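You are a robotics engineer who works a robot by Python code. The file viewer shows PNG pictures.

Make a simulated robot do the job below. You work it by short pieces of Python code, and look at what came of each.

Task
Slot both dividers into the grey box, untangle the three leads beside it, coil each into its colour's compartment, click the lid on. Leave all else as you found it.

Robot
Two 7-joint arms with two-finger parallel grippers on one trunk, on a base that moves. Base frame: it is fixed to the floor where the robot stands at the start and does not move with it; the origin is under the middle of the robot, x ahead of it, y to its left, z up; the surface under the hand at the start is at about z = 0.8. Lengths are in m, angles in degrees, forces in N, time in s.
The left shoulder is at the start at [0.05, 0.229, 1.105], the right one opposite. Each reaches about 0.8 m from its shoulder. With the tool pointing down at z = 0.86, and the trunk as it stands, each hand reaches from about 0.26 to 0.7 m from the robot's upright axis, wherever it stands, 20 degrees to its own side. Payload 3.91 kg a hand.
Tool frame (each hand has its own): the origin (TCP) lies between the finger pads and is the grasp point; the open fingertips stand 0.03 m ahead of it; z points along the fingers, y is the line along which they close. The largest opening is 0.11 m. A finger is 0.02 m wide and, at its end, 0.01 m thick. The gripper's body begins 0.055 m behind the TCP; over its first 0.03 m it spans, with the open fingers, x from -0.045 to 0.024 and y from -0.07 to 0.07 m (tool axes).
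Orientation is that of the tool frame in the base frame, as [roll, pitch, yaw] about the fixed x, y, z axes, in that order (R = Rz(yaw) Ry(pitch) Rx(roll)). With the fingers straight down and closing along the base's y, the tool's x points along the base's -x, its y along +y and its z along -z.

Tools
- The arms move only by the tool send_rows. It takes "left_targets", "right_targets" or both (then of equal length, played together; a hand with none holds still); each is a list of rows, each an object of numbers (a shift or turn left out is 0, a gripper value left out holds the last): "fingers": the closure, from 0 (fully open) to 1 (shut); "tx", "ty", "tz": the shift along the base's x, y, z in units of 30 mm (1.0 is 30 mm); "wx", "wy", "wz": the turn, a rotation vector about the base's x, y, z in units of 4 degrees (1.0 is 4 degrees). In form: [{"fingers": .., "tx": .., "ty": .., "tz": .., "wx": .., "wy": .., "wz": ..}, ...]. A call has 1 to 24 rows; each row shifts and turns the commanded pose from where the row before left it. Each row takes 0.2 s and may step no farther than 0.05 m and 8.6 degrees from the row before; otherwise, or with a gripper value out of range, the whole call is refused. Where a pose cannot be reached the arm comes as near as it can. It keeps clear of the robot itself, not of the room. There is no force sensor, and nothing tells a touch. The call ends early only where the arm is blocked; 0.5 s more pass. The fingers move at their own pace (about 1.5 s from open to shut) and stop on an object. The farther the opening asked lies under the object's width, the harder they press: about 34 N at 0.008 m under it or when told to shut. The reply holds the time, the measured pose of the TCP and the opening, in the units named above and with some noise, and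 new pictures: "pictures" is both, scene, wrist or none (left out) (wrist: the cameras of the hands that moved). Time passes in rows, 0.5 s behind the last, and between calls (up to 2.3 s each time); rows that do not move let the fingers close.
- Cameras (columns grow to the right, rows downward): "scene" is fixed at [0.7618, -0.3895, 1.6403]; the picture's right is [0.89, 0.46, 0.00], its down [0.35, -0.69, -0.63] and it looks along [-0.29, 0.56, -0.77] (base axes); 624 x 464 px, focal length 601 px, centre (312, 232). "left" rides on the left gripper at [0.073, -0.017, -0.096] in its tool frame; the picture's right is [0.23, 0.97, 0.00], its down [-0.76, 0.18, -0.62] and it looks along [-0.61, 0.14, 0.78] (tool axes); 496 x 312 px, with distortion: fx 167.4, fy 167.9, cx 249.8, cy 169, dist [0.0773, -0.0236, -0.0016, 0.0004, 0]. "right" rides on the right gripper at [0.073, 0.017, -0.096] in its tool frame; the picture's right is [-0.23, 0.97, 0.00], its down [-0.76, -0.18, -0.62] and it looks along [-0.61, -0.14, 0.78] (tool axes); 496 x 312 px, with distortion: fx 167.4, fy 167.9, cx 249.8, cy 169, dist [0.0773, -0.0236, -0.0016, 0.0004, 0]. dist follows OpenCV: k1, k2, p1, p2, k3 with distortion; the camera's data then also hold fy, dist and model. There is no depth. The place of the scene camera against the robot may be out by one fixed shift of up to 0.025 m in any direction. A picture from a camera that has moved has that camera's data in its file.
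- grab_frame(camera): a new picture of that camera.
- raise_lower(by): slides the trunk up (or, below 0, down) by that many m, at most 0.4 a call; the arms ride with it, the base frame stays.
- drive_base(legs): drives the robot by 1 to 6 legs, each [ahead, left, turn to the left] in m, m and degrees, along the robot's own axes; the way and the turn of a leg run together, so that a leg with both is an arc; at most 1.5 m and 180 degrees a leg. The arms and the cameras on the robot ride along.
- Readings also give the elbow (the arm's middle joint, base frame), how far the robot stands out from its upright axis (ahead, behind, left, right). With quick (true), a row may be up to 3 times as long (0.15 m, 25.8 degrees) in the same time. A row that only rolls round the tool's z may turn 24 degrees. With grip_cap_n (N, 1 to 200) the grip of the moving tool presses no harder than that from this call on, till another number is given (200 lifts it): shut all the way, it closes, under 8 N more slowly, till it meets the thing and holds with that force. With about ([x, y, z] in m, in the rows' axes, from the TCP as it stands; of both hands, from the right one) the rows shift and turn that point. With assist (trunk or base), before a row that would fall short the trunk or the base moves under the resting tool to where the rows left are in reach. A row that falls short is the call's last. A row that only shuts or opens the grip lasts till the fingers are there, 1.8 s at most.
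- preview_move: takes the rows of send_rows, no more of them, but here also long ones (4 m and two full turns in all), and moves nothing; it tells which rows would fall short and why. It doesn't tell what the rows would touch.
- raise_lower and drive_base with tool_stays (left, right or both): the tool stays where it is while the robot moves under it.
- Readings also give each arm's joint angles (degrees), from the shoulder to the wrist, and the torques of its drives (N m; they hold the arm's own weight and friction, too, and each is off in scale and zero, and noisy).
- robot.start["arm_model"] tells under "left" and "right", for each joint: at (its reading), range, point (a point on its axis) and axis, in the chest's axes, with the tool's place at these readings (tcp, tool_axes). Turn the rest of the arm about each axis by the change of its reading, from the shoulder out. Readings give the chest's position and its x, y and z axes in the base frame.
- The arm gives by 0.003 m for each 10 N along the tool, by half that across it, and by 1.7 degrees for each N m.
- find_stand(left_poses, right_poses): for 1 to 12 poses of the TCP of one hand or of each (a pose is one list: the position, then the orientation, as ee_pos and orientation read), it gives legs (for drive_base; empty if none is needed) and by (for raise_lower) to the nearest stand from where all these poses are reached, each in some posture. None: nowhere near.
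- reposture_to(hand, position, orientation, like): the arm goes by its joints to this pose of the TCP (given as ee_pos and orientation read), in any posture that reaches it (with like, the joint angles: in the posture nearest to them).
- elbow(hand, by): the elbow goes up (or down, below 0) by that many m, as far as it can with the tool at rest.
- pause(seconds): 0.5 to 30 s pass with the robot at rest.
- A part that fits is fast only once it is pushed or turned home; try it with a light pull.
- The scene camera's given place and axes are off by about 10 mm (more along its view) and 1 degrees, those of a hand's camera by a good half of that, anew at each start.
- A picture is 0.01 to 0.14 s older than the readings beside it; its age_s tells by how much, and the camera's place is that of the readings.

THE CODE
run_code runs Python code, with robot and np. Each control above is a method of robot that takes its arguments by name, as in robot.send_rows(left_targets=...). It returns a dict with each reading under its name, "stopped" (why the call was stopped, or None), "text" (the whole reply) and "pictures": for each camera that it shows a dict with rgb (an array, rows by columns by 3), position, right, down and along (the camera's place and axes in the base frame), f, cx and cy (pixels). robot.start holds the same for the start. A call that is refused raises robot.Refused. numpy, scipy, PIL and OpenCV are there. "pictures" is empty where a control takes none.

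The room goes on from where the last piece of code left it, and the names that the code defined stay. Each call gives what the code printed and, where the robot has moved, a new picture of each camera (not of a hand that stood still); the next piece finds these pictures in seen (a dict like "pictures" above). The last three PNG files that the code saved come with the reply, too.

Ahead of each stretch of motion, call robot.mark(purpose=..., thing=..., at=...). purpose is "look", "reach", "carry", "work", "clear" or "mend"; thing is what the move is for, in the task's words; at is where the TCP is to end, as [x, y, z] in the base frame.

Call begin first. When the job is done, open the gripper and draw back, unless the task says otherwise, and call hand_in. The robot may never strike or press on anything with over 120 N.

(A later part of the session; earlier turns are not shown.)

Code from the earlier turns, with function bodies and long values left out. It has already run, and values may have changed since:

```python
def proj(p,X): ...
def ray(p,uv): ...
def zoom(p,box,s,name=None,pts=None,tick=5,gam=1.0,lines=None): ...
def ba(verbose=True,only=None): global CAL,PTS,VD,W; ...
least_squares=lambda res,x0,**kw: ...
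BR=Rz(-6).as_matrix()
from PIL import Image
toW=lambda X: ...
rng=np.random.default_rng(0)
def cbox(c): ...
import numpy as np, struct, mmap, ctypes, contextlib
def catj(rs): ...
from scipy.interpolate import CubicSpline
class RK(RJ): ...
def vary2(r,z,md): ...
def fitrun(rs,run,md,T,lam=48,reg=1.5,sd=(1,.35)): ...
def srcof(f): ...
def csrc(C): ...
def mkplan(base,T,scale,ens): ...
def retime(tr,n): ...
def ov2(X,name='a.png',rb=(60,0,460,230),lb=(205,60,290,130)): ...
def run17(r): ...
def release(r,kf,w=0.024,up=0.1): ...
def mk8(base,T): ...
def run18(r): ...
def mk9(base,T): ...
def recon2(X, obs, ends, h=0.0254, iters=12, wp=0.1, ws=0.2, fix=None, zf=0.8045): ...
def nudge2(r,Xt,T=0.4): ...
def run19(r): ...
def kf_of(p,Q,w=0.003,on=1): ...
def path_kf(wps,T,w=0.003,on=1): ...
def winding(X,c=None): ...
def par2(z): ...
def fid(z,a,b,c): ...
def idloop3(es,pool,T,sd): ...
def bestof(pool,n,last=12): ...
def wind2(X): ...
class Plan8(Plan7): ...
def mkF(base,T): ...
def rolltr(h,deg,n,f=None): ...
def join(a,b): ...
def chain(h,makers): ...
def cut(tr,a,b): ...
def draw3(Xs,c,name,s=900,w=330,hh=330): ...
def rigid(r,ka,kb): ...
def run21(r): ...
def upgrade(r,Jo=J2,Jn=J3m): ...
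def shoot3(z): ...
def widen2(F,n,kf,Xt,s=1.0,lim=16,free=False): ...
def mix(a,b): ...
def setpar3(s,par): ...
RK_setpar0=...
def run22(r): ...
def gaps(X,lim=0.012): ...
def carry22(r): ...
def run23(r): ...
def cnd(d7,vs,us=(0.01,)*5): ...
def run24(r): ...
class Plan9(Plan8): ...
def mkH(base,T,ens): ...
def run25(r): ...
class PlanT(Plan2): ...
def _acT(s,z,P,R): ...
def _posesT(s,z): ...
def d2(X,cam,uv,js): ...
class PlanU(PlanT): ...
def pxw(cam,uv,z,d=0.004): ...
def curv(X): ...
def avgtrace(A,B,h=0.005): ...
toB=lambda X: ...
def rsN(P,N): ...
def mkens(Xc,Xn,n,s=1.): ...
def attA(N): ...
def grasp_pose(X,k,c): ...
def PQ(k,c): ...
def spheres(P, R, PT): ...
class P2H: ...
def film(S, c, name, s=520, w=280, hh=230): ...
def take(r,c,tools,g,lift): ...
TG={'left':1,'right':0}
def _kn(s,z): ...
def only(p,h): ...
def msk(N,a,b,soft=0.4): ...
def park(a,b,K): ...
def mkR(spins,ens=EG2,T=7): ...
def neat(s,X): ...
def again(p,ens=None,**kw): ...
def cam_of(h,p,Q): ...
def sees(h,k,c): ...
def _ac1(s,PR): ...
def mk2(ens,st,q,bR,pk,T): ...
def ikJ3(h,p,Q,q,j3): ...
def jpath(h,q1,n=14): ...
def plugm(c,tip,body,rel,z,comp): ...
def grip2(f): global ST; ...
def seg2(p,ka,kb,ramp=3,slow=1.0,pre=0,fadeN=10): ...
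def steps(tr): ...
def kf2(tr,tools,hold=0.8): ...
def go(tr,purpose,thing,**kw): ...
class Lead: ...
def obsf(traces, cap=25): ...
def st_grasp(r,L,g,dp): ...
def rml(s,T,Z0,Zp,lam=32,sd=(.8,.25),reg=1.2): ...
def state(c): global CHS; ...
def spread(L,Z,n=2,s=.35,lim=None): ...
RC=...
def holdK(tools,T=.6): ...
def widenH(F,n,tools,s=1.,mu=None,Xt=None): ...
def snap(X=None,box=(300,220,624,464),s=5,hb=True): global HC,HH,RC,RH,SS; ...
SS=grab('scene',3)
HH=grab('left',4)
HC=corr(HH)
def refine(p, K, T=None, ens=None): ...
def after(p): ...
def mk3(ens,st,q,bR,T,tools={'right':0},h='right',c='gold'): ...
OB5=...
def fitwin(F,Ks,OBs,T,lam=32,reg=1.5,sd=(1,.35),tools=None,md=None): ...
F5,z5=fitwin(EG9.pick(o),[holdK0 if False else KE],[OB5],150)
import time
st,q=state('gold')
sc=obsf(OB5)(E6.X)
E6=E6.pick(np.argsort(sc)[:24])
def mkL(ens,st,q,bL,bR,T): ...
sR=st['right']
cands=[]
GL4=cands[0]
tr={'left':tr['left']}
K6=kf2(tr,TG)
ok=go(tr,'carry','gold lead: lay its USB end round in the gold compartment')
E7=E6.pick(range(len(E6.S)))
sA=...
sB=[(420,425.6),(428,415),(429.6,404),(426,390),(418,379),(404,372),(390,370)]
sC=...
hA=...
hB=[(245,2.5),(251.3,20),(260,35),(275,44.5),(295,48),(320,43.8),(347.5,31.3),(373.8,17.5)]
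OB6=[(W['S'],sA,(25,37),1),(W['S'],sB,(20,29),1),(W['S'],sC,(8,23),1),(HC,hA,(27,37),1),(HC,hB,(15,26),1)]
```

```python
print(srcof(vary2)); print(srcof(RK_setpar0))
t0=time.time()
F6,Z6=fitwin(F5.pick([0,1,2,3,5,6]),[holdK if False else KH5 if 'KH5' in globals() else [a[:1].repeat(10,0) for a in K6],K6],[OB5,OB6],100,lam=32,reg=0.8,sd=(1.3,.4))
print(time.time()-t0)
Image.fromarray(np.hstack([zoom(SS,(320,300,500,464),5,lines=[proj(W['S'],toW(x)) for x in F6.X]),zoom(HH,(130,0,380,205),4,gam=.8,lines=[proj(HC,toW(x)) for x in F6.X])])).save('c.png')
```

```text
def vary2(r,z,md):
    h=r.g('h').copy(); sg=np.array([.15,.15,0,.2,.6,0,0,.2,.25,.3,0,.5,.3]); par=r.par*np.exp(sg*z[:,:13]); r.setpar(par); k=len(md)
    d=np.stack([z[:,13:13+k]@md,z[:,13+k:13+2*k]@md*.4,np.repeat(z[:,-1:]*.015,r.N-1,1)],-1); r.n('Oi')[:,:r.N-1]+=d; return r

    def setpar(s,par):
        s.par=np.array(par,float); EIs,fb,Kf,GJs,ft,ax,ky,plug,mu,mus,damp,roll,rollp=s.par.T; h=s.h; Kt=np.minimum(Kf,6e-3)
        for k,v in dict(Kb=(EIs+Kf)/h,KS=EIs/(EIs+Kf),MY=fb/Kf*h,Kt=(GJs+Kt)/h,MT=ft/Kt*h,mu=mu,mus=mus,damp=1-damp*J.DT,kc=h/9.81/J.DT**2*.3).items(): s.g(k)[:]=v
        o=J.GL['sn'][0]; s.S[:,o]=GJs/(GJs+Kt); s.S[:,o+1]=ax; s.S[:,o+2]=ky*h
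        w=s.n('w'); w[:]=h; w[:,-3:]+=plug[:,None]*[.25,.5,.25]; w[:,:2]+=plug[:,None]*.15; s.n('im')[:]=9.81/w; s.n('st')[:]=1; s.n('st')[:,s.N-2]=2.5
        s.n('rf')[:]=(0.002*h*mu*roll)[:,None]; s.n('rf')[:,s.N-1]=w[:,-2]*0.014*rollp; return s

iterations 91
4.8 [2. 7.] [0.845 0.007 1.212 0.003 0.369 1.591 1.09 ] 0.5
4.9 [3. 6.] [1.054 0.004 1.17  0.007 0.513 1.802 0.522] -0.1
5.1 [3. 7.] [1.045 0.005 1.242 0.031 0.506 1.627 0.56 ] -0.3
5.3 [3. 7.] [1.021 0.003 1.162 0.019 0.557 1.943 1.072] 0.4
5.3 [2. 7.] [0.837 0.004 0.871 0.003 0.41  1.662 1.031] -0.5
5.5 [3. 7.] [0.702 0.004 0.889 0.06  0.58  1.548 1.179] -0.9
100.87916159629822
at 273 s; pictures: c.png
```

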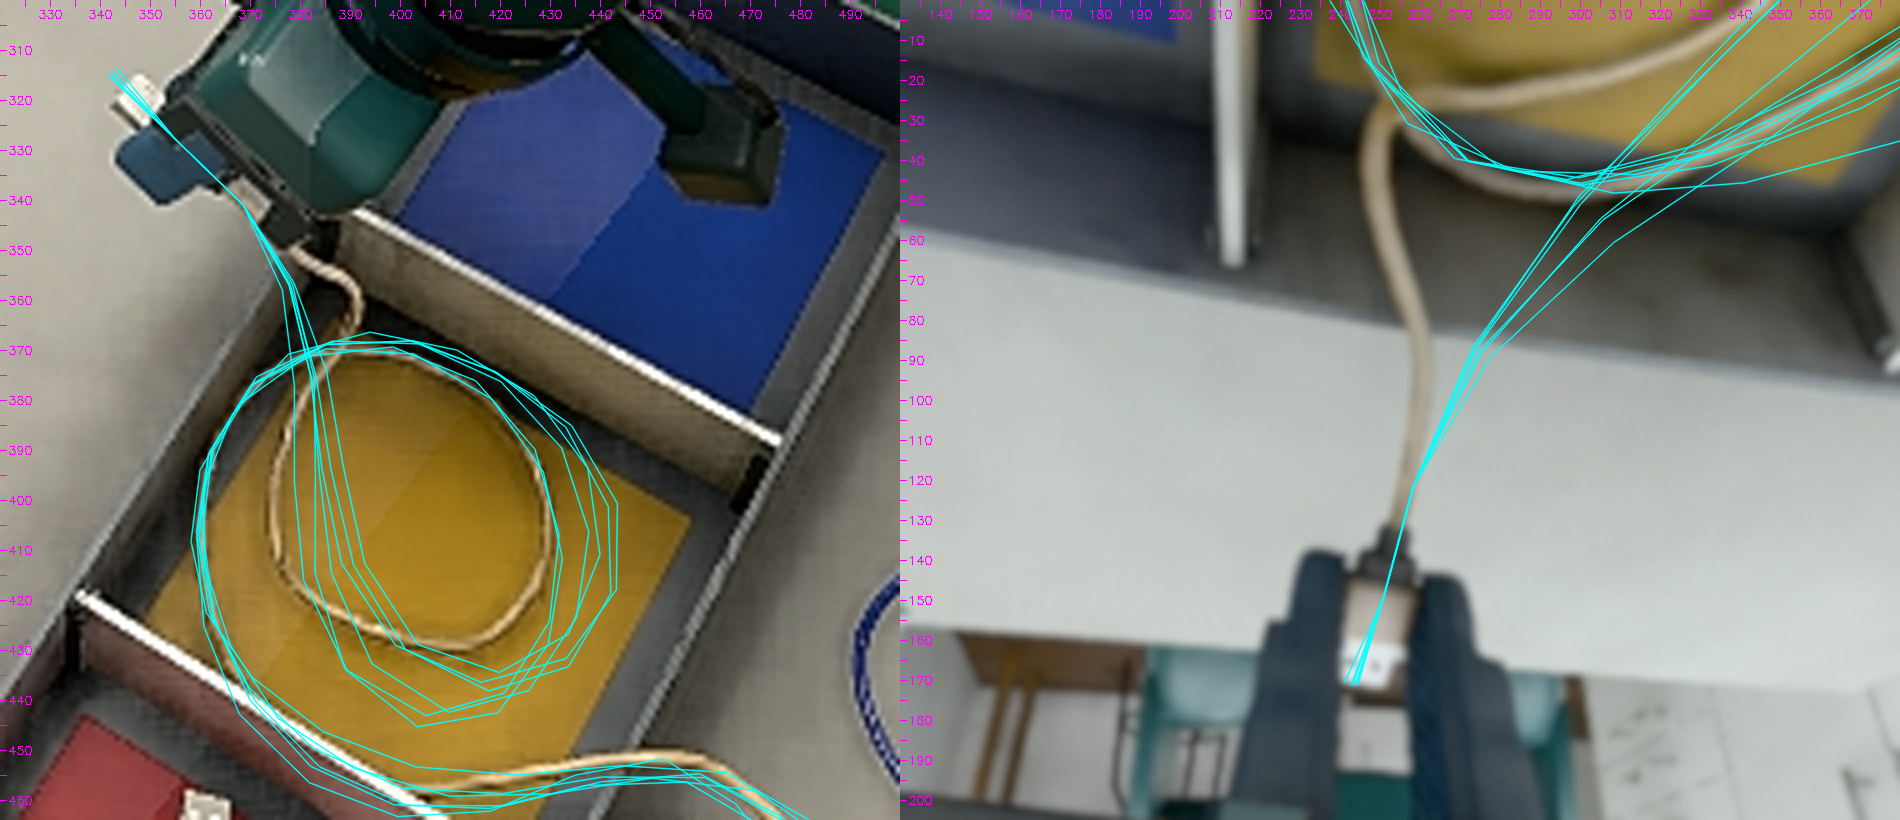

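```python
def dpmono(C):
    n,m=C.shape; A=C[0].copy(); Bk=[]
    for i in range(1,n):
        mn_=np.minimum.accumulate(A); ix=np.maximum.accumulate(np.where(A<=mn_,np.arange(m),0)); Bk.append(np.r_[0,ix[:-1]]); A=np.r_[1e9,mn_[:-1]]+C[i]
    j=int(A.argmin()); tot=A[j]; out=[j]
    for b in Bk[::-1]: j=b[j]; out.append(j)
    return np.array(out[::-1]),tot
def recon3(X0,OB,h,pins,c,iters=14,wk=0.25,wp=0.03,wall=None):
    N=len(X0)-1; X=X0.copy(); sp=CubicSpline(np.arange(N+1),np.eye(N+1)); T=[(toB(cm['position']),ray(cm,np.array(uv,float))@BR,js,w) for cm,uv,js,w in OB]; c0=cbox(c)*[1,1,0]
    for it in range(iters):
        Bs=[]
        for o,D,js,w in T:
            u=np.linspace(js[0],js[1],int((js[1]-js[0])*8)+1); r=sp(u)@X-o; C=np.sqrt(np.maximum((r*r).sum(1)[None]-(D@r.T)**2,0)+4e-6)
            a,fa=dpmono(C); b,fb=dpmono(C[:,::-1]); Bs.append(sp(u[a] if fa<=fb else u[::-1][b]))
        def f(x):
            Y=x.reshape(N+1,3); out=[(np.cross(Bm@Y-o,D)*w).ravel() for (o,D,js,w),Bm in zip(T,Bs)]
            out+=[8*(np.linalg.norm(np.diff(Y,axis=0),axis=1)-h),wk*np.diff(Y-X0,2,axis=0).ravel(),0.1*np.diff(Y,3,axis=0).ravel(),wp*(Y-X0).ravel(),4*np.maximum(0,0.8045-Y[:,2]),(10*(Y-X0)[pins]).ravel()]
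            if wall is not None: out.append(4*np.maximum(0,abs((Y-c0)[wall,:2])-0.0672).ravel())
            return np.concatenate(out)
        X=least_squares(f,X.ravel(),max_nfev=4).x.reshape(N+1,3)
    return X
def curv(t,d):
    b=np.cross(t,d); D=lambda a,b:(a*b).sum(-1); a0,a1,b0,b1,t0,t1=d[:,:-1],d[:,1:],b[:,:-1],b[:,1:],t[:,:-1],t[:,1:]
    c=np.clip((D(a0,a1)+D(b0,b1)+D(t0,t1)-1)/2,-.99,1-1e-7); g=.5*np.arccos(c)/np.sqrt(1-c*c)
    return np.stack([D(t0,b1)-D(b0,t1),D(a0,t1)-D(t0,a1),D(b0,a1)-D(a0,b1)],-1)*g[...,None]
def setshape(r,Xs):
    N=r.N; t=r.n('t')[:,:N].astype(float); d=r.n('d')[:,:N].astype(float); Oa=curv(t,d); tn=np.diff(np.broadcast_to(Xs,r.X.shape),axis=1); tn=tn/np.linalg.norm(tn,axis=-1,keepdims=True)
    d=d-((d*tn).sum(-1)/(1+(t*tn).sum(-1)))[...,None]*(t+tn); d-=tn*(d*tn).sum(-1,keepdims=True); d/=np.linalg.norm(d,axis=-1,keepdims=True); Ob=curv(tn,d)
    r.n('x')[:]=Xs-[0,0,.8]; r.n('v')[:]=0; r.n('om')[:]=0; r.n('t')[:,:N]=tn; r.n('d')[:,:N]=d; r.n('b')[:,:N]=np.cross(tn,d); r.n('Op')[:,:N-1]=Ob; return Ob-Oa
def nudge(r,Xs,tools,iters=40,gain=0.5,pull=0.03):
    r=r.pick(range(len(r.S))); N=r.N; K=holdK(tools,.2); Oi0=r.n('Oi').copy(); KS=r.g('KS')[:,None,None]
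    dO=setshape(r,Xs); r.n('O0')[:,:N-1]+=dO
    for it in range(iters):
        r.run(*K); dO=setshape(r,Xs); r.n('O0')[:,:N-1]+=dO*1.0; dO[...,2]=0; r.n('Oi')[:,:N-1]+=gain*np.clip(dO,-.06,.06); r.n('Oi')[:]+=pull*(Oi0-r.n('Oi'))
    r.run(*holdK(tools,1.0)); e=np.linalg.norm(r.X-Xs,axis=-1)*1e3; print('drift mm',e.mean(1).round(1)[:16],'dOi',np.sqrt(((r.n('Oi')-Oi0)**2).sum(-1).mean(1)).round(2)[:8]); return r
rT=[(242,130),(236,110),(227,87),(215,63),(200,37),(181,4)]
OB6r=OB6+[(RC,[(130+(x-1000)/4,y/4) for x,y in [(1447,515),(1425,440),(1392,350),(1345,260),(1285,150),(1205,10)]],(0,8),.7)]
XS6=[recon3(x.astype(float),OB6r,F6.h,[0,1,36,37],'gold',wall=np.arange(15,31)) for x in F6.X[:3]]
print(obsf(OB6r)(np.array(XS6)).round(1)); print(np.c_[np.arange(38),XS6[0]-cbox('gold')*[1,1,0],XS6[1]-cbox('gold')*[1,1,0]].round(3)[10:])
Image.fromarray(np.hstack([zoom(SS,(320,300,500,464),5,lines=[proj(W['S'],toW(x)) for x in XS6]),zoom(HH,(130,0,380,205),4,gam=.8,lines=[proj(HC,toW(x)) for x in XS6])])).save('c.png')
```

```text
[2.4 2.3 2.5]
[[10.     0.138 -0.051  0.877  0.127 -0.049  0.883]
 [11.     0.122 -0.036  0.864  0.11  -0.034  0.87 ]
 [12.     0.1   -0.025  0.855  0.088 -0.028  0.86 ]
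 [13.     0.076 -0.029  0.848  0.066 -0.038  0.851]
 [14.     0.056 -0.043  0.842  0.047 -0.053  0.842]
 [15.     0.037 -0.059  0.835  0.026 -0.065  0.833]
 [16.     0.014 -0.066  0.827  0.002 -0.066  0.824]
 [17.    -0.01  -0.064  0.818 -0.021 -0.059  0.816]
 [18.    -0.031 -0.052  0.811 -0.041 -0.044  0.81 ]
 [19.    -0.05  -0.035  0.808 -0.057 -0.024  0.809]
 [20.    -0.063 -0.013  0.808 -0.067 -0.001  0.807]
 [21.    -0.067  0.012  0.808 -0.067  0.024  0.805]
 [22.    -0.063  0.037  0.805 -0.055  0.047  0.804]
 [23.    -0.044  0.054  0.804 -0.032  0.059  0.804]
 [24.    -0.019  0.061  0.804 -0.007  0.06   0.804]
 [25.     0.005  0.054  0.807  0.015  0.047  0.804]
 [26.     0.021  0.037  0.817  0.027  0.025  0.809]
 [27.     0.029  0.014  0.826  0.031  0.002  0.819]
 [28.     0.026 -0.011  0.822  0.022 -0.02   0.827]
 [29.     0.005 -0.024  0.817 -0.002 -0.03   0.825]
 [30.    -0.021 -0.025  0.814 -0.026 -0.025  0.817]
 [31.    -0.039 -0.007  0.818 -0.041 -0.005  0.817]
 [32.    -0.045  0.016  0.827 -0.045  0.019  0.826]
 [33.    -0.045  0.04   0.837 -0.046  0.042  0.838]
 [34.    -0.061  0.042  0.858 -0.061  0.042  0.858]
 [35.    -0.077  0.039  0.882 -0.078  0.038  0.882]
 [36.    -0.105  0.037  0.891 -0.105  0.037  0.891]
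 [37.    -0.128  0.04   0.902 -0.128  0.042  0.902]]
at 273 s; pictures: c.png
```

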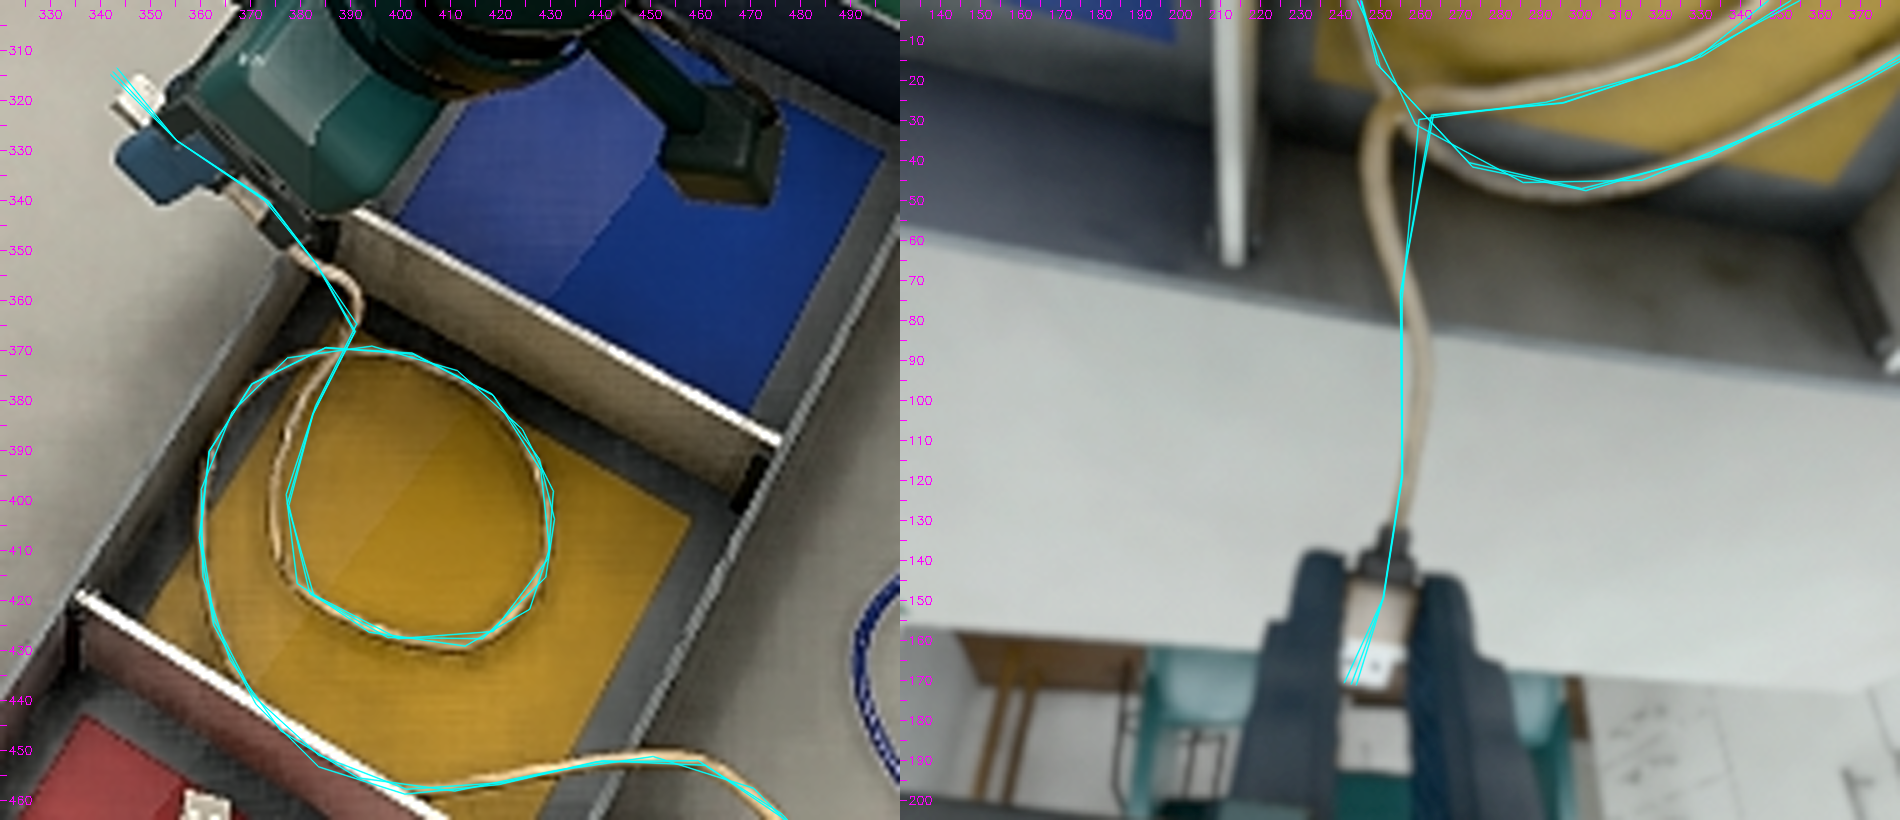

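```python
pins=np.nonzero(F6.n('pm0')[0]+F6.n('pm1')[0])[0]; print(pins)
XS6=np.array([recon3(x.astype(float),OB6r,F6.h,pins,'gold',wall=np.arange(15,31)) for x in F6.X])
print(obsf(OB6r)(XS6).round(1))
def wide(F,n,EI=(.5e-3,1.1e-3),fb=(.004,.009),mu=(.8,1.8),s=1.):
    r=F.pick(np.arange(n)%len(F.S)); u=lambda a:np.exp(rng.uniform(np.log(a[0]),np.log(a[1]),n)); par=r.par*np.exp(s*np.array([0,0,0,.3,.5,0,0,.2,0,.3,.3,.5,.4])*rng.standard_normal((n,13)))
    par[:,0]=u(EI); par[:,1]=u(fb); par[:,8]=u(mu); r.setpar(par); r.n('off')[:,-2:]=0.2; return r
E8=nudge(wide(F6,36),XS6[np.arange(36)%6],TG,iters=40)
sc=obsf(OB6r)(E8.X); print(np.sort(sc).round(1)); E8=E8.pick(np.argsort(sc)[:24])
st,q=state('gold'); sL=st['left']; sR=st['right']; print(sL)
cands=[]
for bL in ([[-0.045,0.035,0.88,-188,-20,-6],[-0.001,0.013,0.852,-186,-13,-6]],[[-0.05,0.04,0.89,-200,-15,0],[-0.015,0.03,0.852,-208,-5,0]]):
    p=only(mkL(E8,st,q,bL,[sR,sR],1.8),'left'); p.show(); p.opt(25,lam=48,sub=3); cands.append(p)
film(np.stack([c.S[:,0,0] for c in cands]+[c.S[:,0,1] for c in cands],1),'gold','a.png')
```

```text
[ 0  1 35 36]
[2.4 2.3 2.5 2.3 2.3 2.5]
drift mm [9.5 5.2 5.4 1.7 1.5 5.2 4.4 5.1 2.6 1.3 6.4 5.6 2.2 3.7 3.3 2.1] dOi [0.31 0.22 0.31 0.19 0.23 0.3  0.32 0.19]
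[2.5 2.6 2.6 2.6 2.6 2.6 2.7 2.7 2.7 2.7 2.8 2.9 2.9 3.1 3.2 3.2 3.2 3.3 3.3 3.3 3.3 3.4 3.4 3.5 3.5 3.9 3.9 3.9 3.9 4.  4.  4.3 4.3 4.8 5.  5. ]
[  -0.095    0.039    0.917 -188.545  -26.303   -4.891]
f 2.79 arm 0.04 out [0 0 0 0 0 0 0 0 0 2 0 0 0 1 0 0 0 0 1 0 0 0 0 2] wind [0.3 0.3 0.3 0.3 0.3 0.4 0.3 0.4 0.3 0.4 1.1 0.4] turn [0.9 0.9 0.9 0.9 1.  1.  0.9 1.  1.  1.  1.2 1. ]
left E 0.0004 cl 0.006 qend [  67.   -4.  -98.   25.   97.  -75. -152.]
[[  -0.095    0.039    0.917 -189.     -26.      -5.   ]
 [  -0.045    0.035    0.88  -188.     -20.      -6.   ]
 [  -0.001    0.013    0.852 -186.     -13.      -6.   ]]
right E 0.0000 cl 0.050 qend [ 44.  32. -50.  78.   7. -37. 121.]
[[  0.151  -0.253   1.013 -74.     65.      5.   ]
 [  0.151  -0.253   1.013 -74.     65.      5.   ]
 [  0.151  -0.253   1.013 -74.     65.      5.   ]]
gap 0.087
it 35 med 3.14 -> 1.48
f 1.11 arm 0.07 out [0 0 0 0 3 0 0 0 0 1 0 1 0 0 0 0 2 0 1 0 0 0 0 0] wind [1.4 1.4 1.3 1.4 1.3 0.8 1.4 1.1 1.2 1.3 1.4 1.3] turn [1.2 1.1 1.1 1.2 1.1 1.  1.1 1.1 1.1 1.1 1.2 1.1]
left E 0.0002 cl 0.011 qend [  65.    6.  -93.   38.  102.  -65. -146.]
[[  -0.095    0.039    0.917 -189.     -26.      -5.   ]
 [  -0.056   -0.033    0.919 -183.     -31.     -27.   ]
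 [   0.004    0.002    0.855 -177.      -9.     -21.   ]]
right E 0.0000 cl 0.050 qend [ 44.  32. -50.  78.   7. -37. 121.]
[[  0.151  -0.253   1.013 -74.     65.      5.   ]
 [  0.151  -0.253   1.013 -74.     65.      5.   ]
 [  0.151  -0.253   1.013 -74.     65.      5.   ]]
gap 0.058
f 2.57 arm 0.04 out [0 0 0 0 0 0 0 0 0 0 0 0 0 0 0 0 2 5 2 0 4 0 0 0] wind [0.4 0.4 0.4 0.4 0.4 0.4 0.4 0.4 0.4 0.7 0.9 0.4] turn [1.1 1.  1.  1.  1.  1.  1.  1.1 1.  1.1 1.2 1. ]
left E 0.0002 cl 0.003 qend [  70.    7. -103.   51.   87.  -69. -156.]
[[  -0.095    0.039    0.917 -189.     -26.      -5.   ]
 [  -0.05     0.04     0.89  -200.     -15.       0.   ]
 [  -0.015    0.03     0.852 -208.      -5.       0.   ]]
right E 0.0000 cl 0.050 qend [ 44.  32. -50.  78.   7. -37. 121.]
[[  0.151  -0.253   1.013 -74.     65.      5.   ]
 [  0.151  -0.253   1.013 -74.     65.      5.   ]
 [  0.151  -0.253   1.013 -74.     65.      5.   ]]
gap 0.101
it 35 med 3.00 -> 1.54
f 1.08 arm 0.07 out [0 0 0 0 0 0 0 0 0 0 0 0 4 0 0 0 0 1 0 0 0 0 0 0] wind [1.3 1.3 1.3 1.3 1.3 1.1 1.3 1.3 1.3 1.3 1.3 1.1] turn [1.1 1.1 1.1 1.2 1.1 1.1 1.1 1.1 1.1 1.1 1.2 1. ]
left E 0.0003 cl 0.008 qend [  70.   12. -103.   65.   82.  -58. -159.]
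[[  -0.095    0.039    0.917 -189.     -26.      -5.   ]
 [  -0.058    0.01     0.921 -205.     -13.      -8.   ]
 [  -0.028   -0.001    0.86  -222.       2.      -9.   ]]
right E 0.0000 cl 0.050 qend [ 44.  32. -50.  78.   7. -37. 121.]
[[  0.151  -0.253   1.013 -74.     65.      5.   ]
 [  0.151  -0.253   1.013 -74.     65.      5.   ]
 [  0.151  -0.253   1.013 -74.     65.      5.   ]]
gap 0.08
at 273 s; pictures: a.png
```

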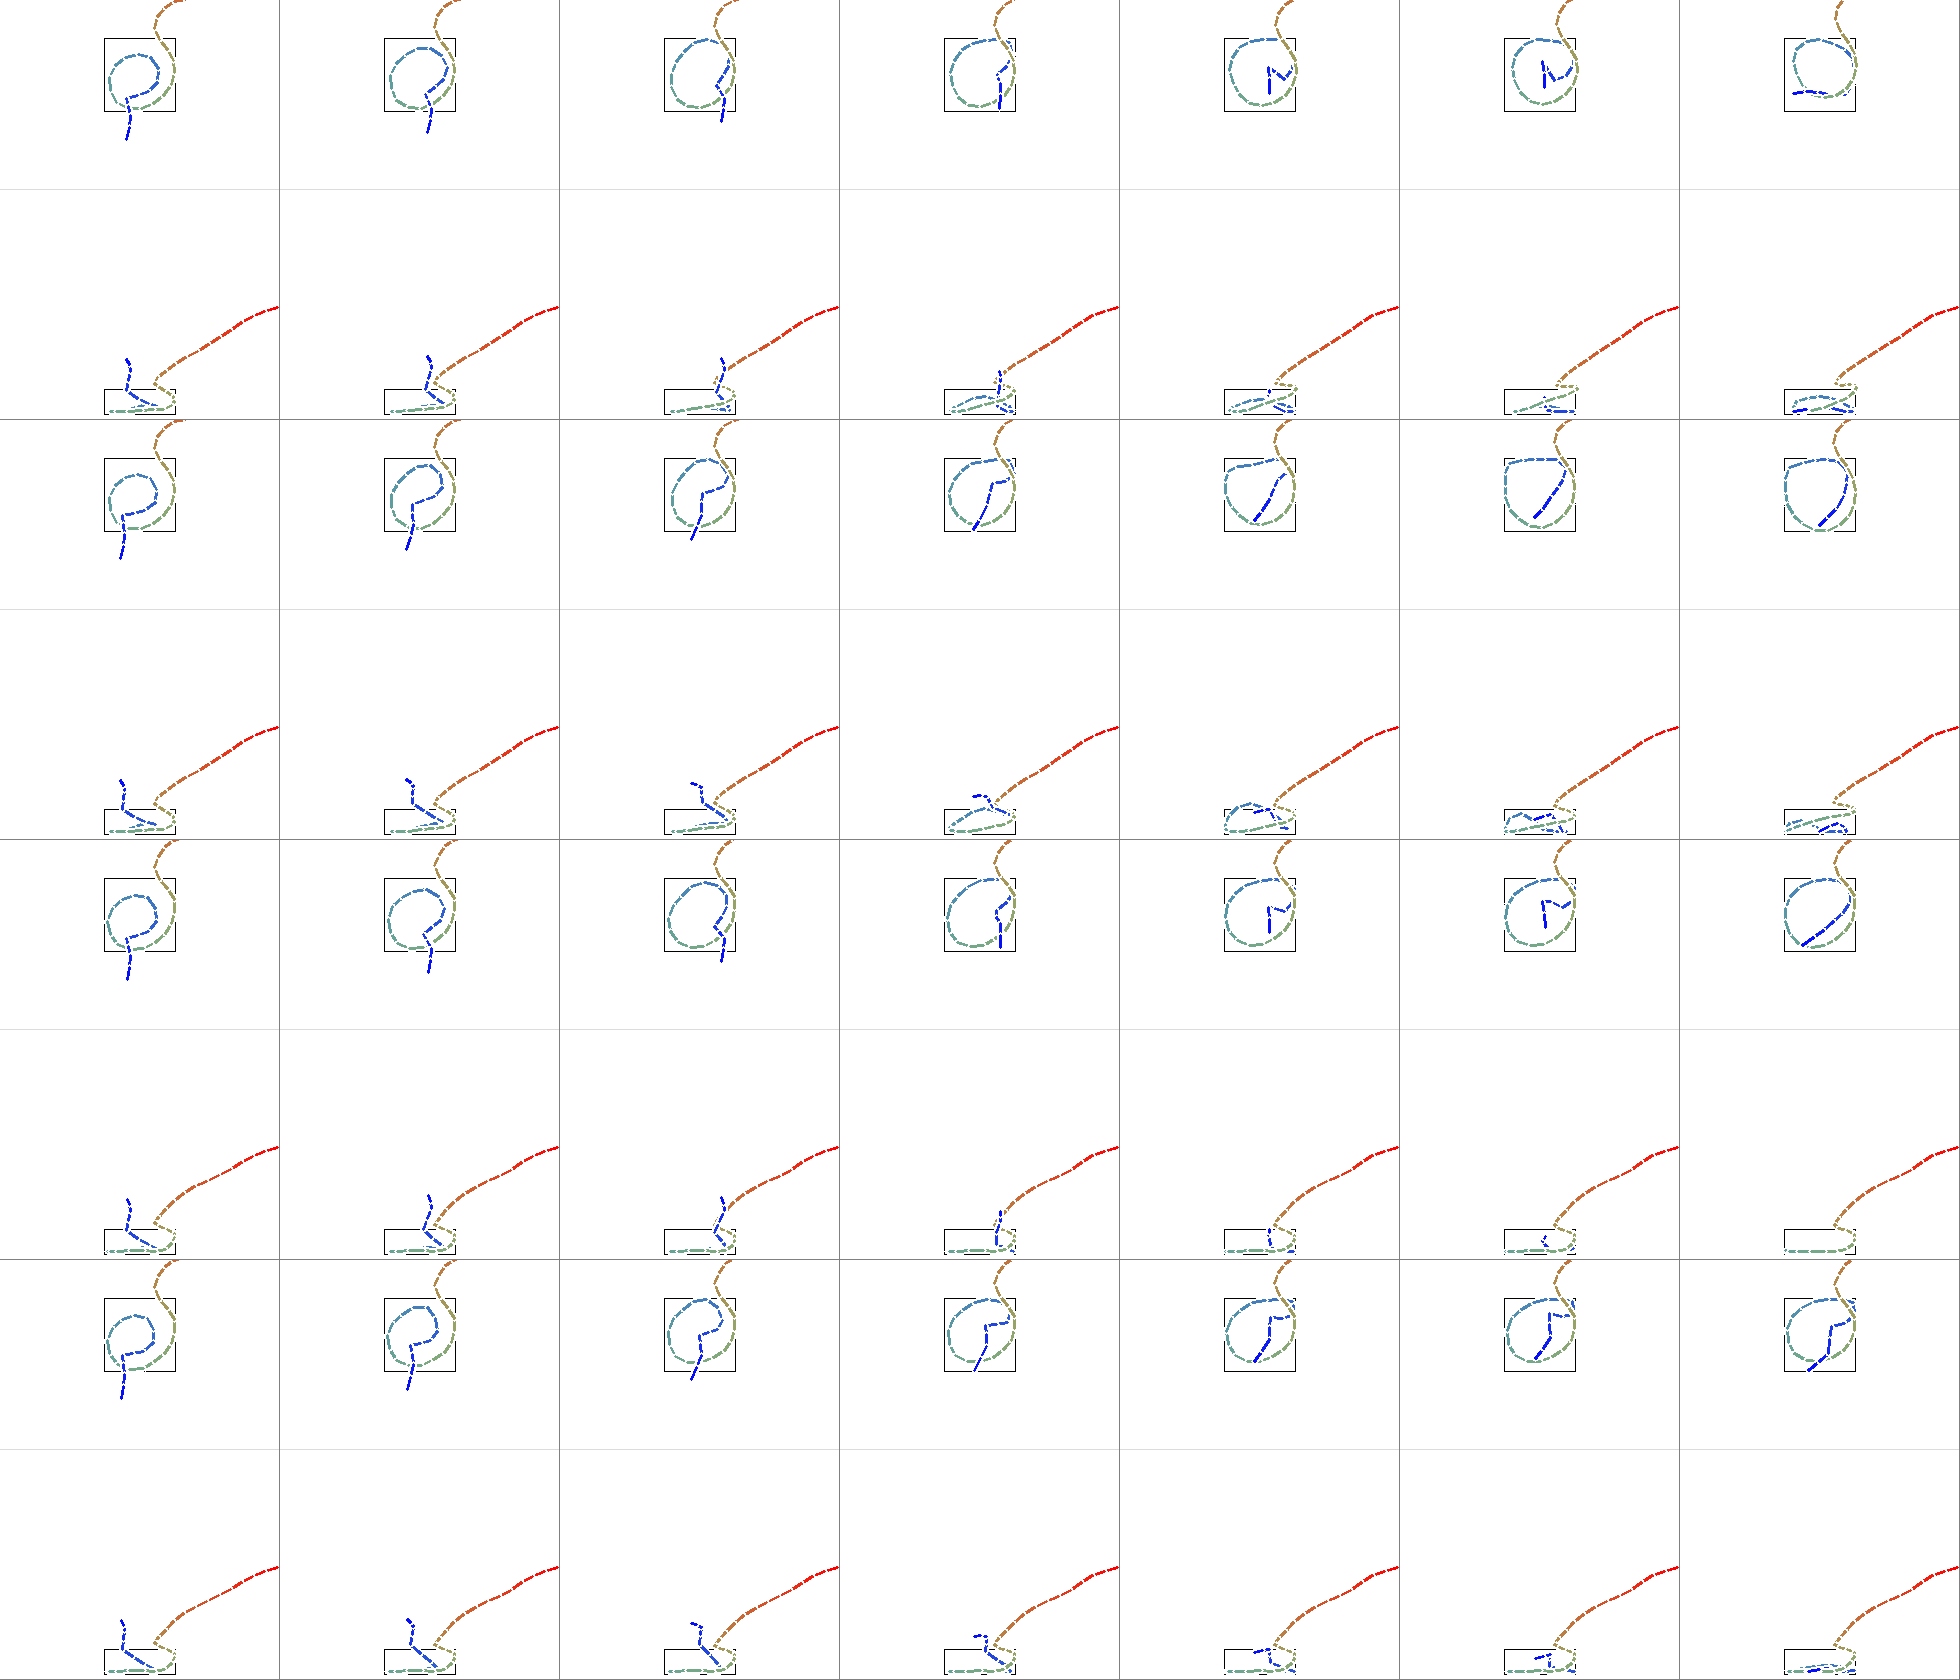

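```python
E9=catj([E8.pick(range(18)),widenH(F6,6,TG,.5)])
cands2=[]
for bL in ([[-0.075,0.025,0.925,-200,-16,-6],[-0.05,0.0,0.9,-222,-4,-8],[-0.03,0.0,0.852,-232,5,-8]],
           [[-0.075,0.0,0.93,-190,-26,-15],[-0.04,-0.03,0.9,-200,-14,-20],[-0.02,-0.01,0.852,-215,0,-15]],
           [[-0.075,0.045,0.92,-210,-10,0],[-0.05,0.03,0.89,-240,10,0],[-0.035,0.01,0.852,-255,15,-5]]):
    p=only(mkL(E9,st,q,bL,[sR]*3,2.6),'left'); p.wtop=15; p.opt(50,lam=48,sub=3); cands2.append(p)
film(np.stack([c.S[:,0,1] for c in cands2]+[c.S[:,0,2] for c in cands2[:1]],1),'gold','a.png')
def ends(S,c,name,n=12):
    X=S[:n]; film(X.reshape(6,-1,*X.shape[1:]),c,name)
ends(min(cands2,key=lambda p:p.f).S[-1,0],'gold','b.png',18)
```

```text
it 54 med 3.09 -> 1.42
f 1.27 arm 0.08 out [1 0 0 0 0 0 0 0 0 0 0 0 2 0 1 0 0 1 0 1 4 0 0 0] wind [1.3 1.  1.4 1.4 1.3 1.4 1.4 1.3 1.3 1.3 1.3 1.1] turn [1.2 1.1 1.1 1.2 1.2 1.1 1.1 1.1 1.2 1.2 1.2 1. ]
left E 0.0002 cl 0.003 qend [  74.    5. -113.   66.   72.  -65. -158.]
[[  -0.095    0.039    0.917 -189.     -26.      -5.   ]
 [  -0.097   -0.036    0.909 -211.     -17.      -4.   ]
 [  -0.065    0.014    0.912 -223.      -4.      -1.   ]
 [  -0.032   -0.002    0.858 -236.       9.       6.   ]]
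right E 0.0000 cl 0.050 qend [ 44.  32. -49.  78.   7. -37. 120.]
[[  0.151  -0.253   1.013 -74.     65.      5.   ]
 [  0.151  -0.253   1.013 -74.     65.      5.   ]
 [  0.151  -0.253   1.013 -74.     65.      5.   ]
 [  0.151  -0.253   1.013 -74.     65.      5.   ]]
gap 0.044
it 55 med 3.65 -> 1.03
f 1.27 arm 0.10 out [0 0 0 0 0 0 0 0 0 3 0 1 1 0 0 0 0 0 2 0 7 0 0 0] wind [1.3 1.4 1.4 1.4 1.4 1.5 1.4 1.4 1.3 1.4 1.4 1.5] turn [1.1 1.2 1.2 1.2 1.1 1.2 1.1 1.1 1.1 1.1 1.2 1.2]
left E 0.0005 cl 0.005 qend [  62.   10.  -89.   43.  103.  -68. -153.]
[[  -0.095    0.039    0.917 -189.     -26.      -5.   ]
 [  -0.134   -0.021    0.941 -203.     -29.     -15.   ]
 [  -0.058   -0.057    0.915 -191.     -30.     -26.   ]
 [  -0.021    0.012    0.849 -184.     -14.     -24.   ]]
right E 0.0000 cl 0.050 qend [ 44.  32. -49.  78.   7. -37. 120.]
[[  0.151  -0.253   1.013 -74.     65.      5.   ]
 [  0.151  -0.253   1.013 -74.     65.      5.   ]
 [  0.151  -0.253   1.013 -74.     65.      5.   ]
 [  0.151  -0.253   1.013 -74.     65.      5.   ]]
gap 0.037
it 58 med 3.65 -> 1.45
f 1.40 arm 0.07 out [3 0 0 0 2 0 0 0 0 1 0 0 4 0 1 0 0 0 0 0 1 0 0 0] wind [1.3 1.3 1.1 1.3 1.3 1.4 1.3 1.3 1.4 1.3 1.3 1.1] turn [1.1 1.1 1.1 1.2 1.1 1.1 1.1 1.1 1.2 1.1 1.2 1. ]
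left E 0.0002 cl 0.001 qend [  71.   14. -105.   72.   73.  -57. -155.]
[[  -0.095    0.039    0.917 -189.     -26.      -5.   ]
 [  -0.097    0.048    0.93  -198.     -14.      -7.   ]
 [  -0.057    0.021    0.899 -212.     -10.     -11.   ]
 [  -0.035    0.005    0.859 -226.       7.      -6.   ]]
right E 0.0000 cl 0.050 qend [ 44.  32. -49.  78.   7. -37. 120.]
[[  0.151  -0.253   1.013 -74.     65.      5.   ]
 [  0.151  -0.253   1.013 -74.     65.      5.   ]
 [  0.151  -0.253   1.013 -74.     65.      5.   ]
 [  0.151  -0.253   1.013 -74.     65.      5.   ]]
gap 0.079
at 273 s; pictures: a.png, b.png
```

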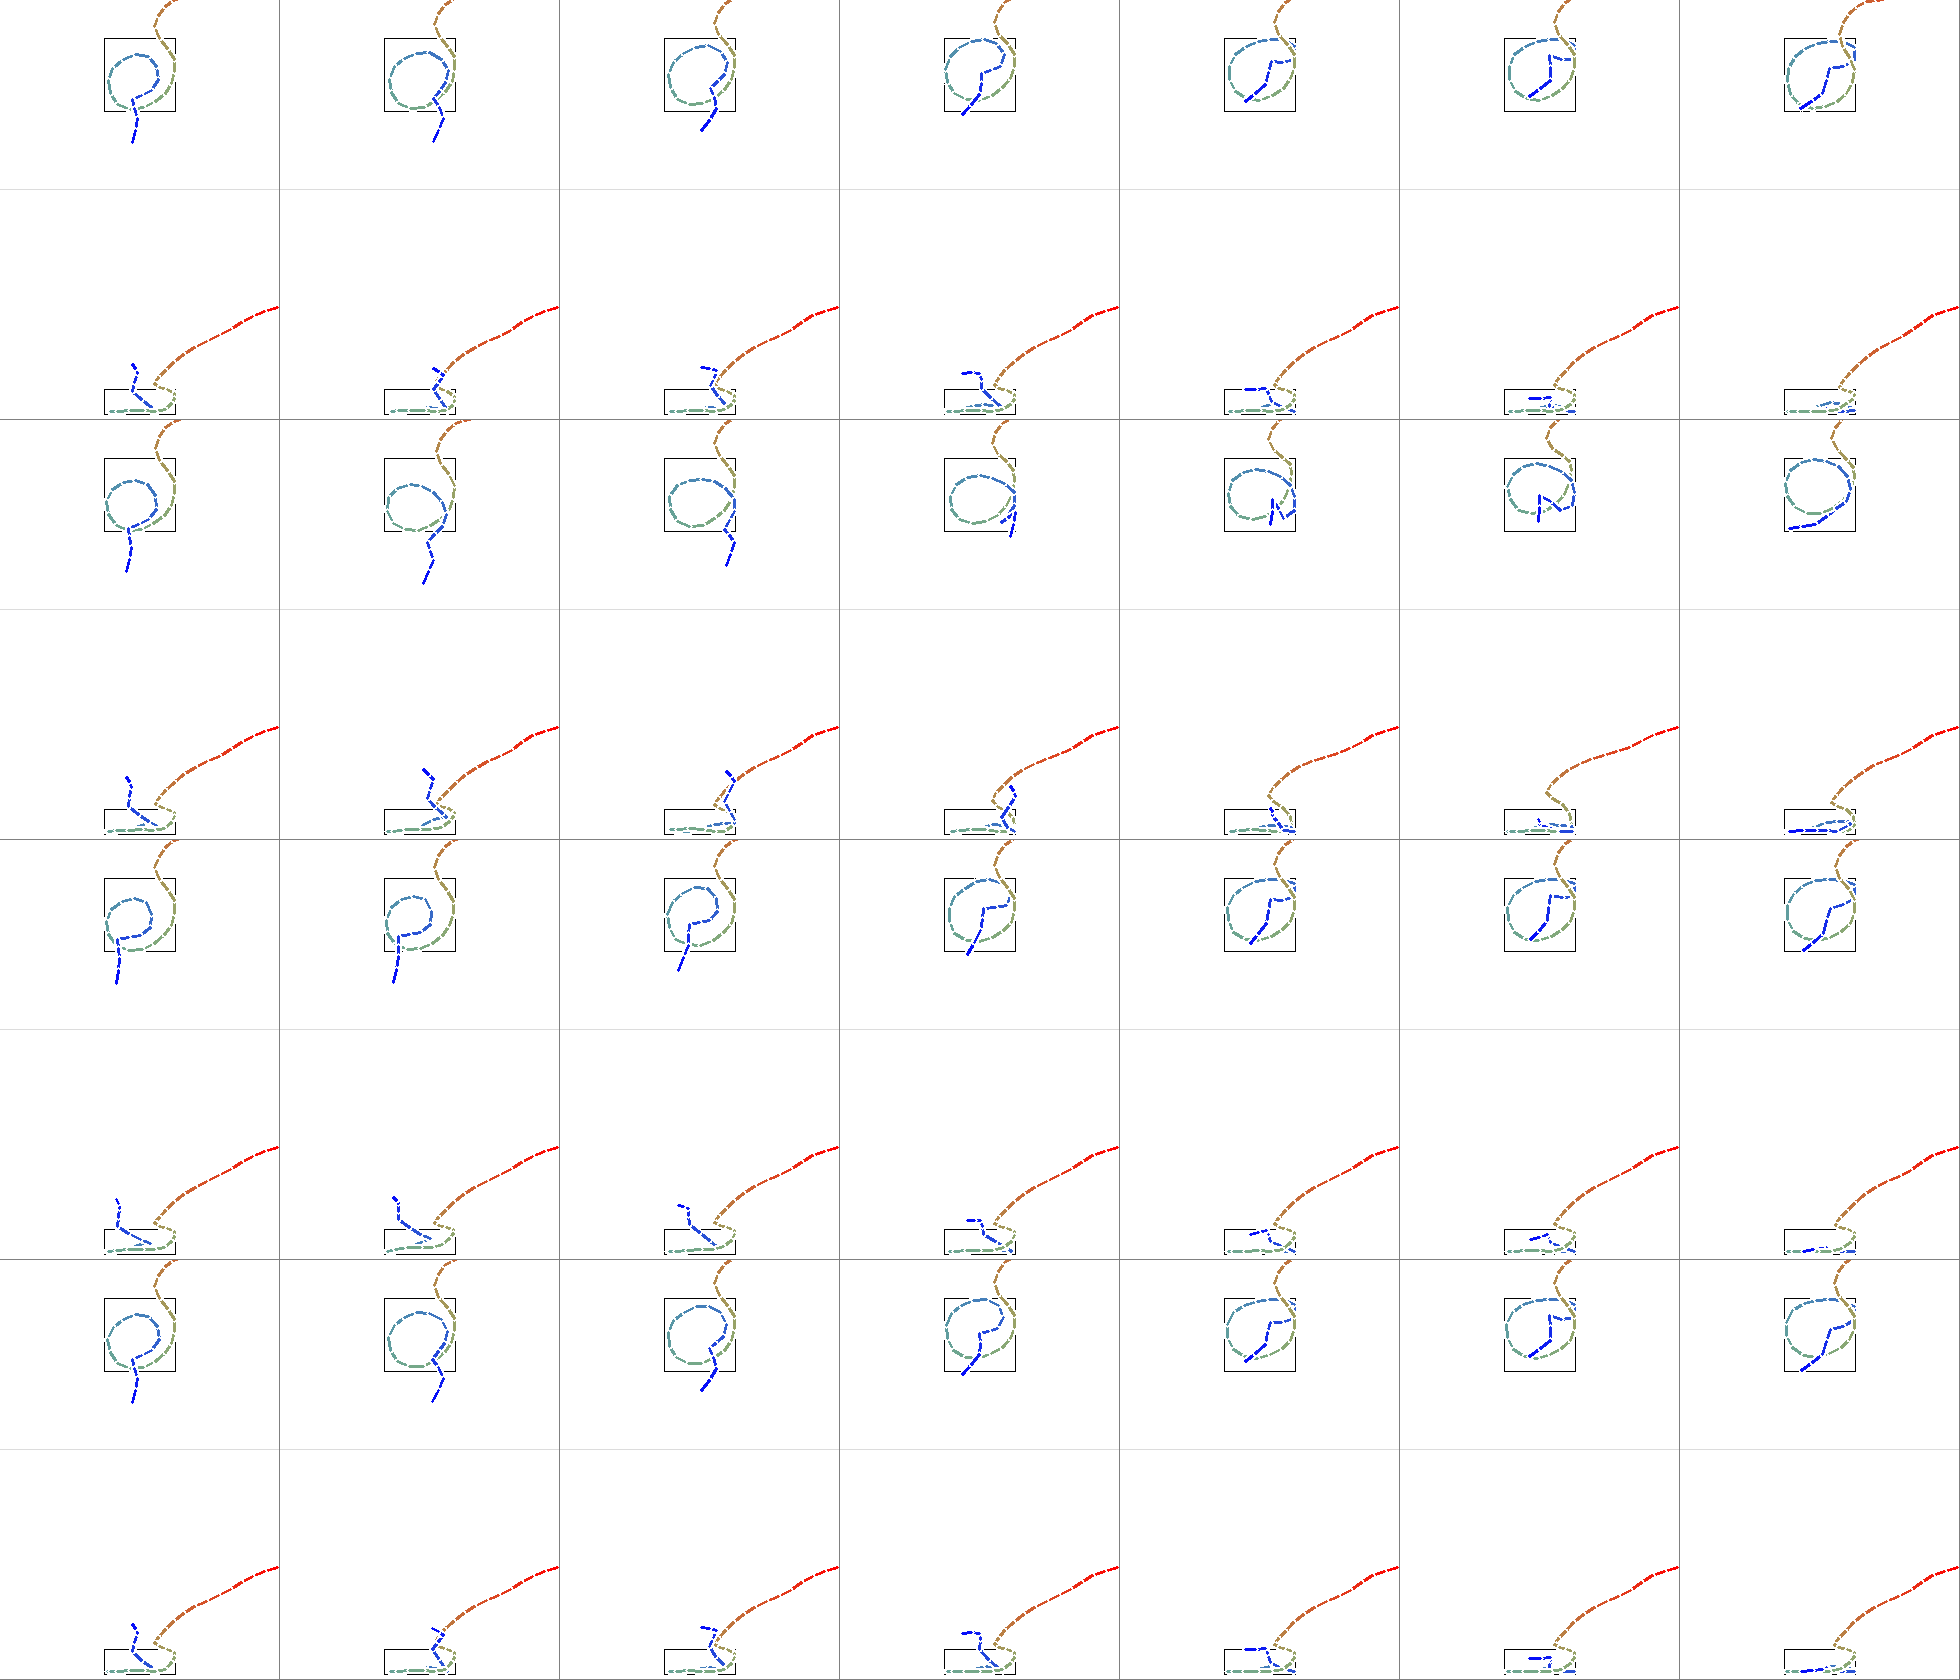

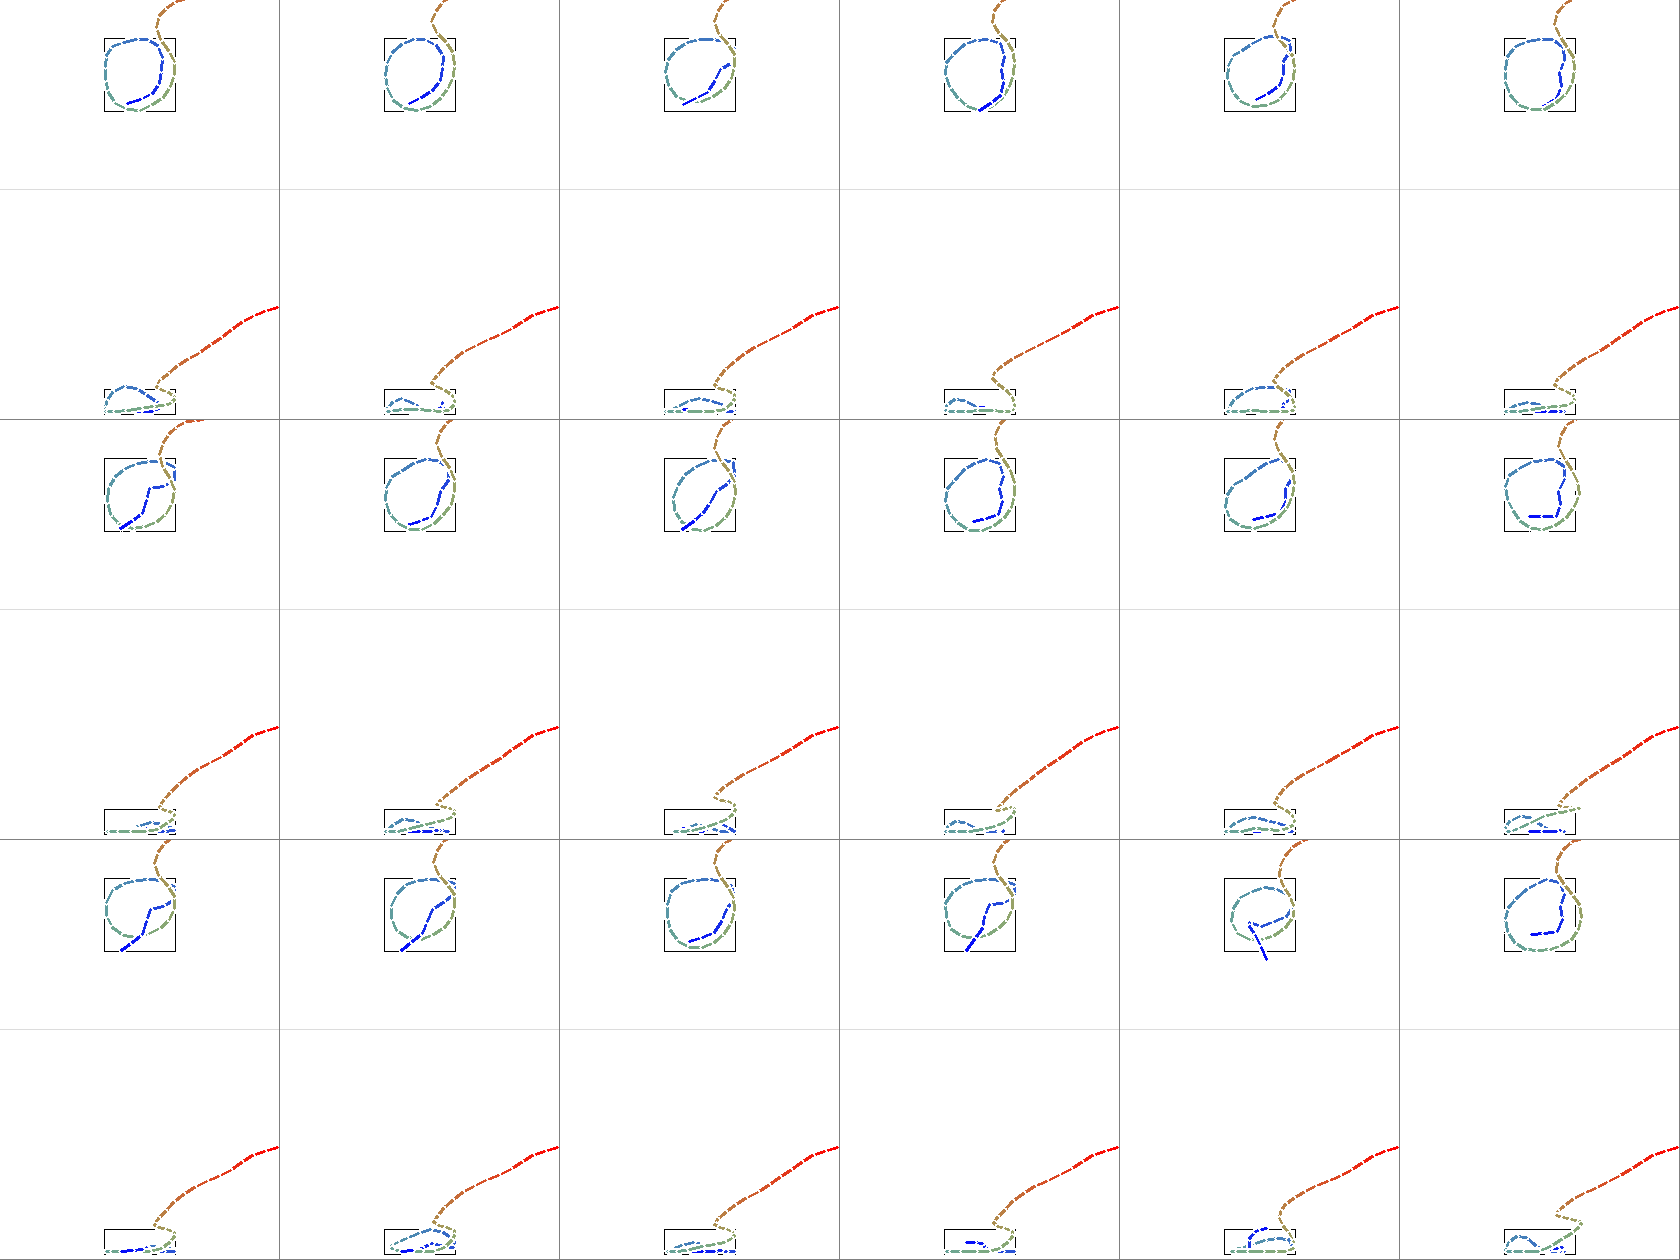

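```python
GL5=cands[1]
tr=seg2(GL5,0,24,slow=1.2); tr={'left':tr['left']}
K7=kf2(tr,TG)
ok=go(tr,'carry','gold lead: lay its USB end round in the gold compartment'); print(ok)
E10=E9.pick(range(len(E9.S))); E10.run(*K7)
snap(E10.X,box=(310,290,510,464),s=7)
Image.fromarray(np.hstack([zoom(HH,(130,0,380,200),4,gam=.8,lines=[proj(HC,toW(x)) for x in E10.X[:4]]),zoom(HH,(130,0,375,200),4,gam=.8)])).save('c.png')
```

```text
9 rows: every row is in reach
{'left': (np.float64(0.012), np.float64(5.4), 9)}
t 275.4 stopped None
left [0.6813, -0.0317, 0.8995] [169.6, 2.0, -32.5] open 0.0149 err mm [-1.8  0.  -1. ] deg [-0.3 -0.  -0.1]
   J [74.0, 13.5, -101.7, 67.3, 91.8, -66.9, -153.3] T [15.64, -0.28, 5.51, 0.8, 0.09, 0.1, 0.06] elb [0.5607, 0.2342, 1.1914]
True
at 275 s; pictures: scene, left, a.png, b.png, c.png
```

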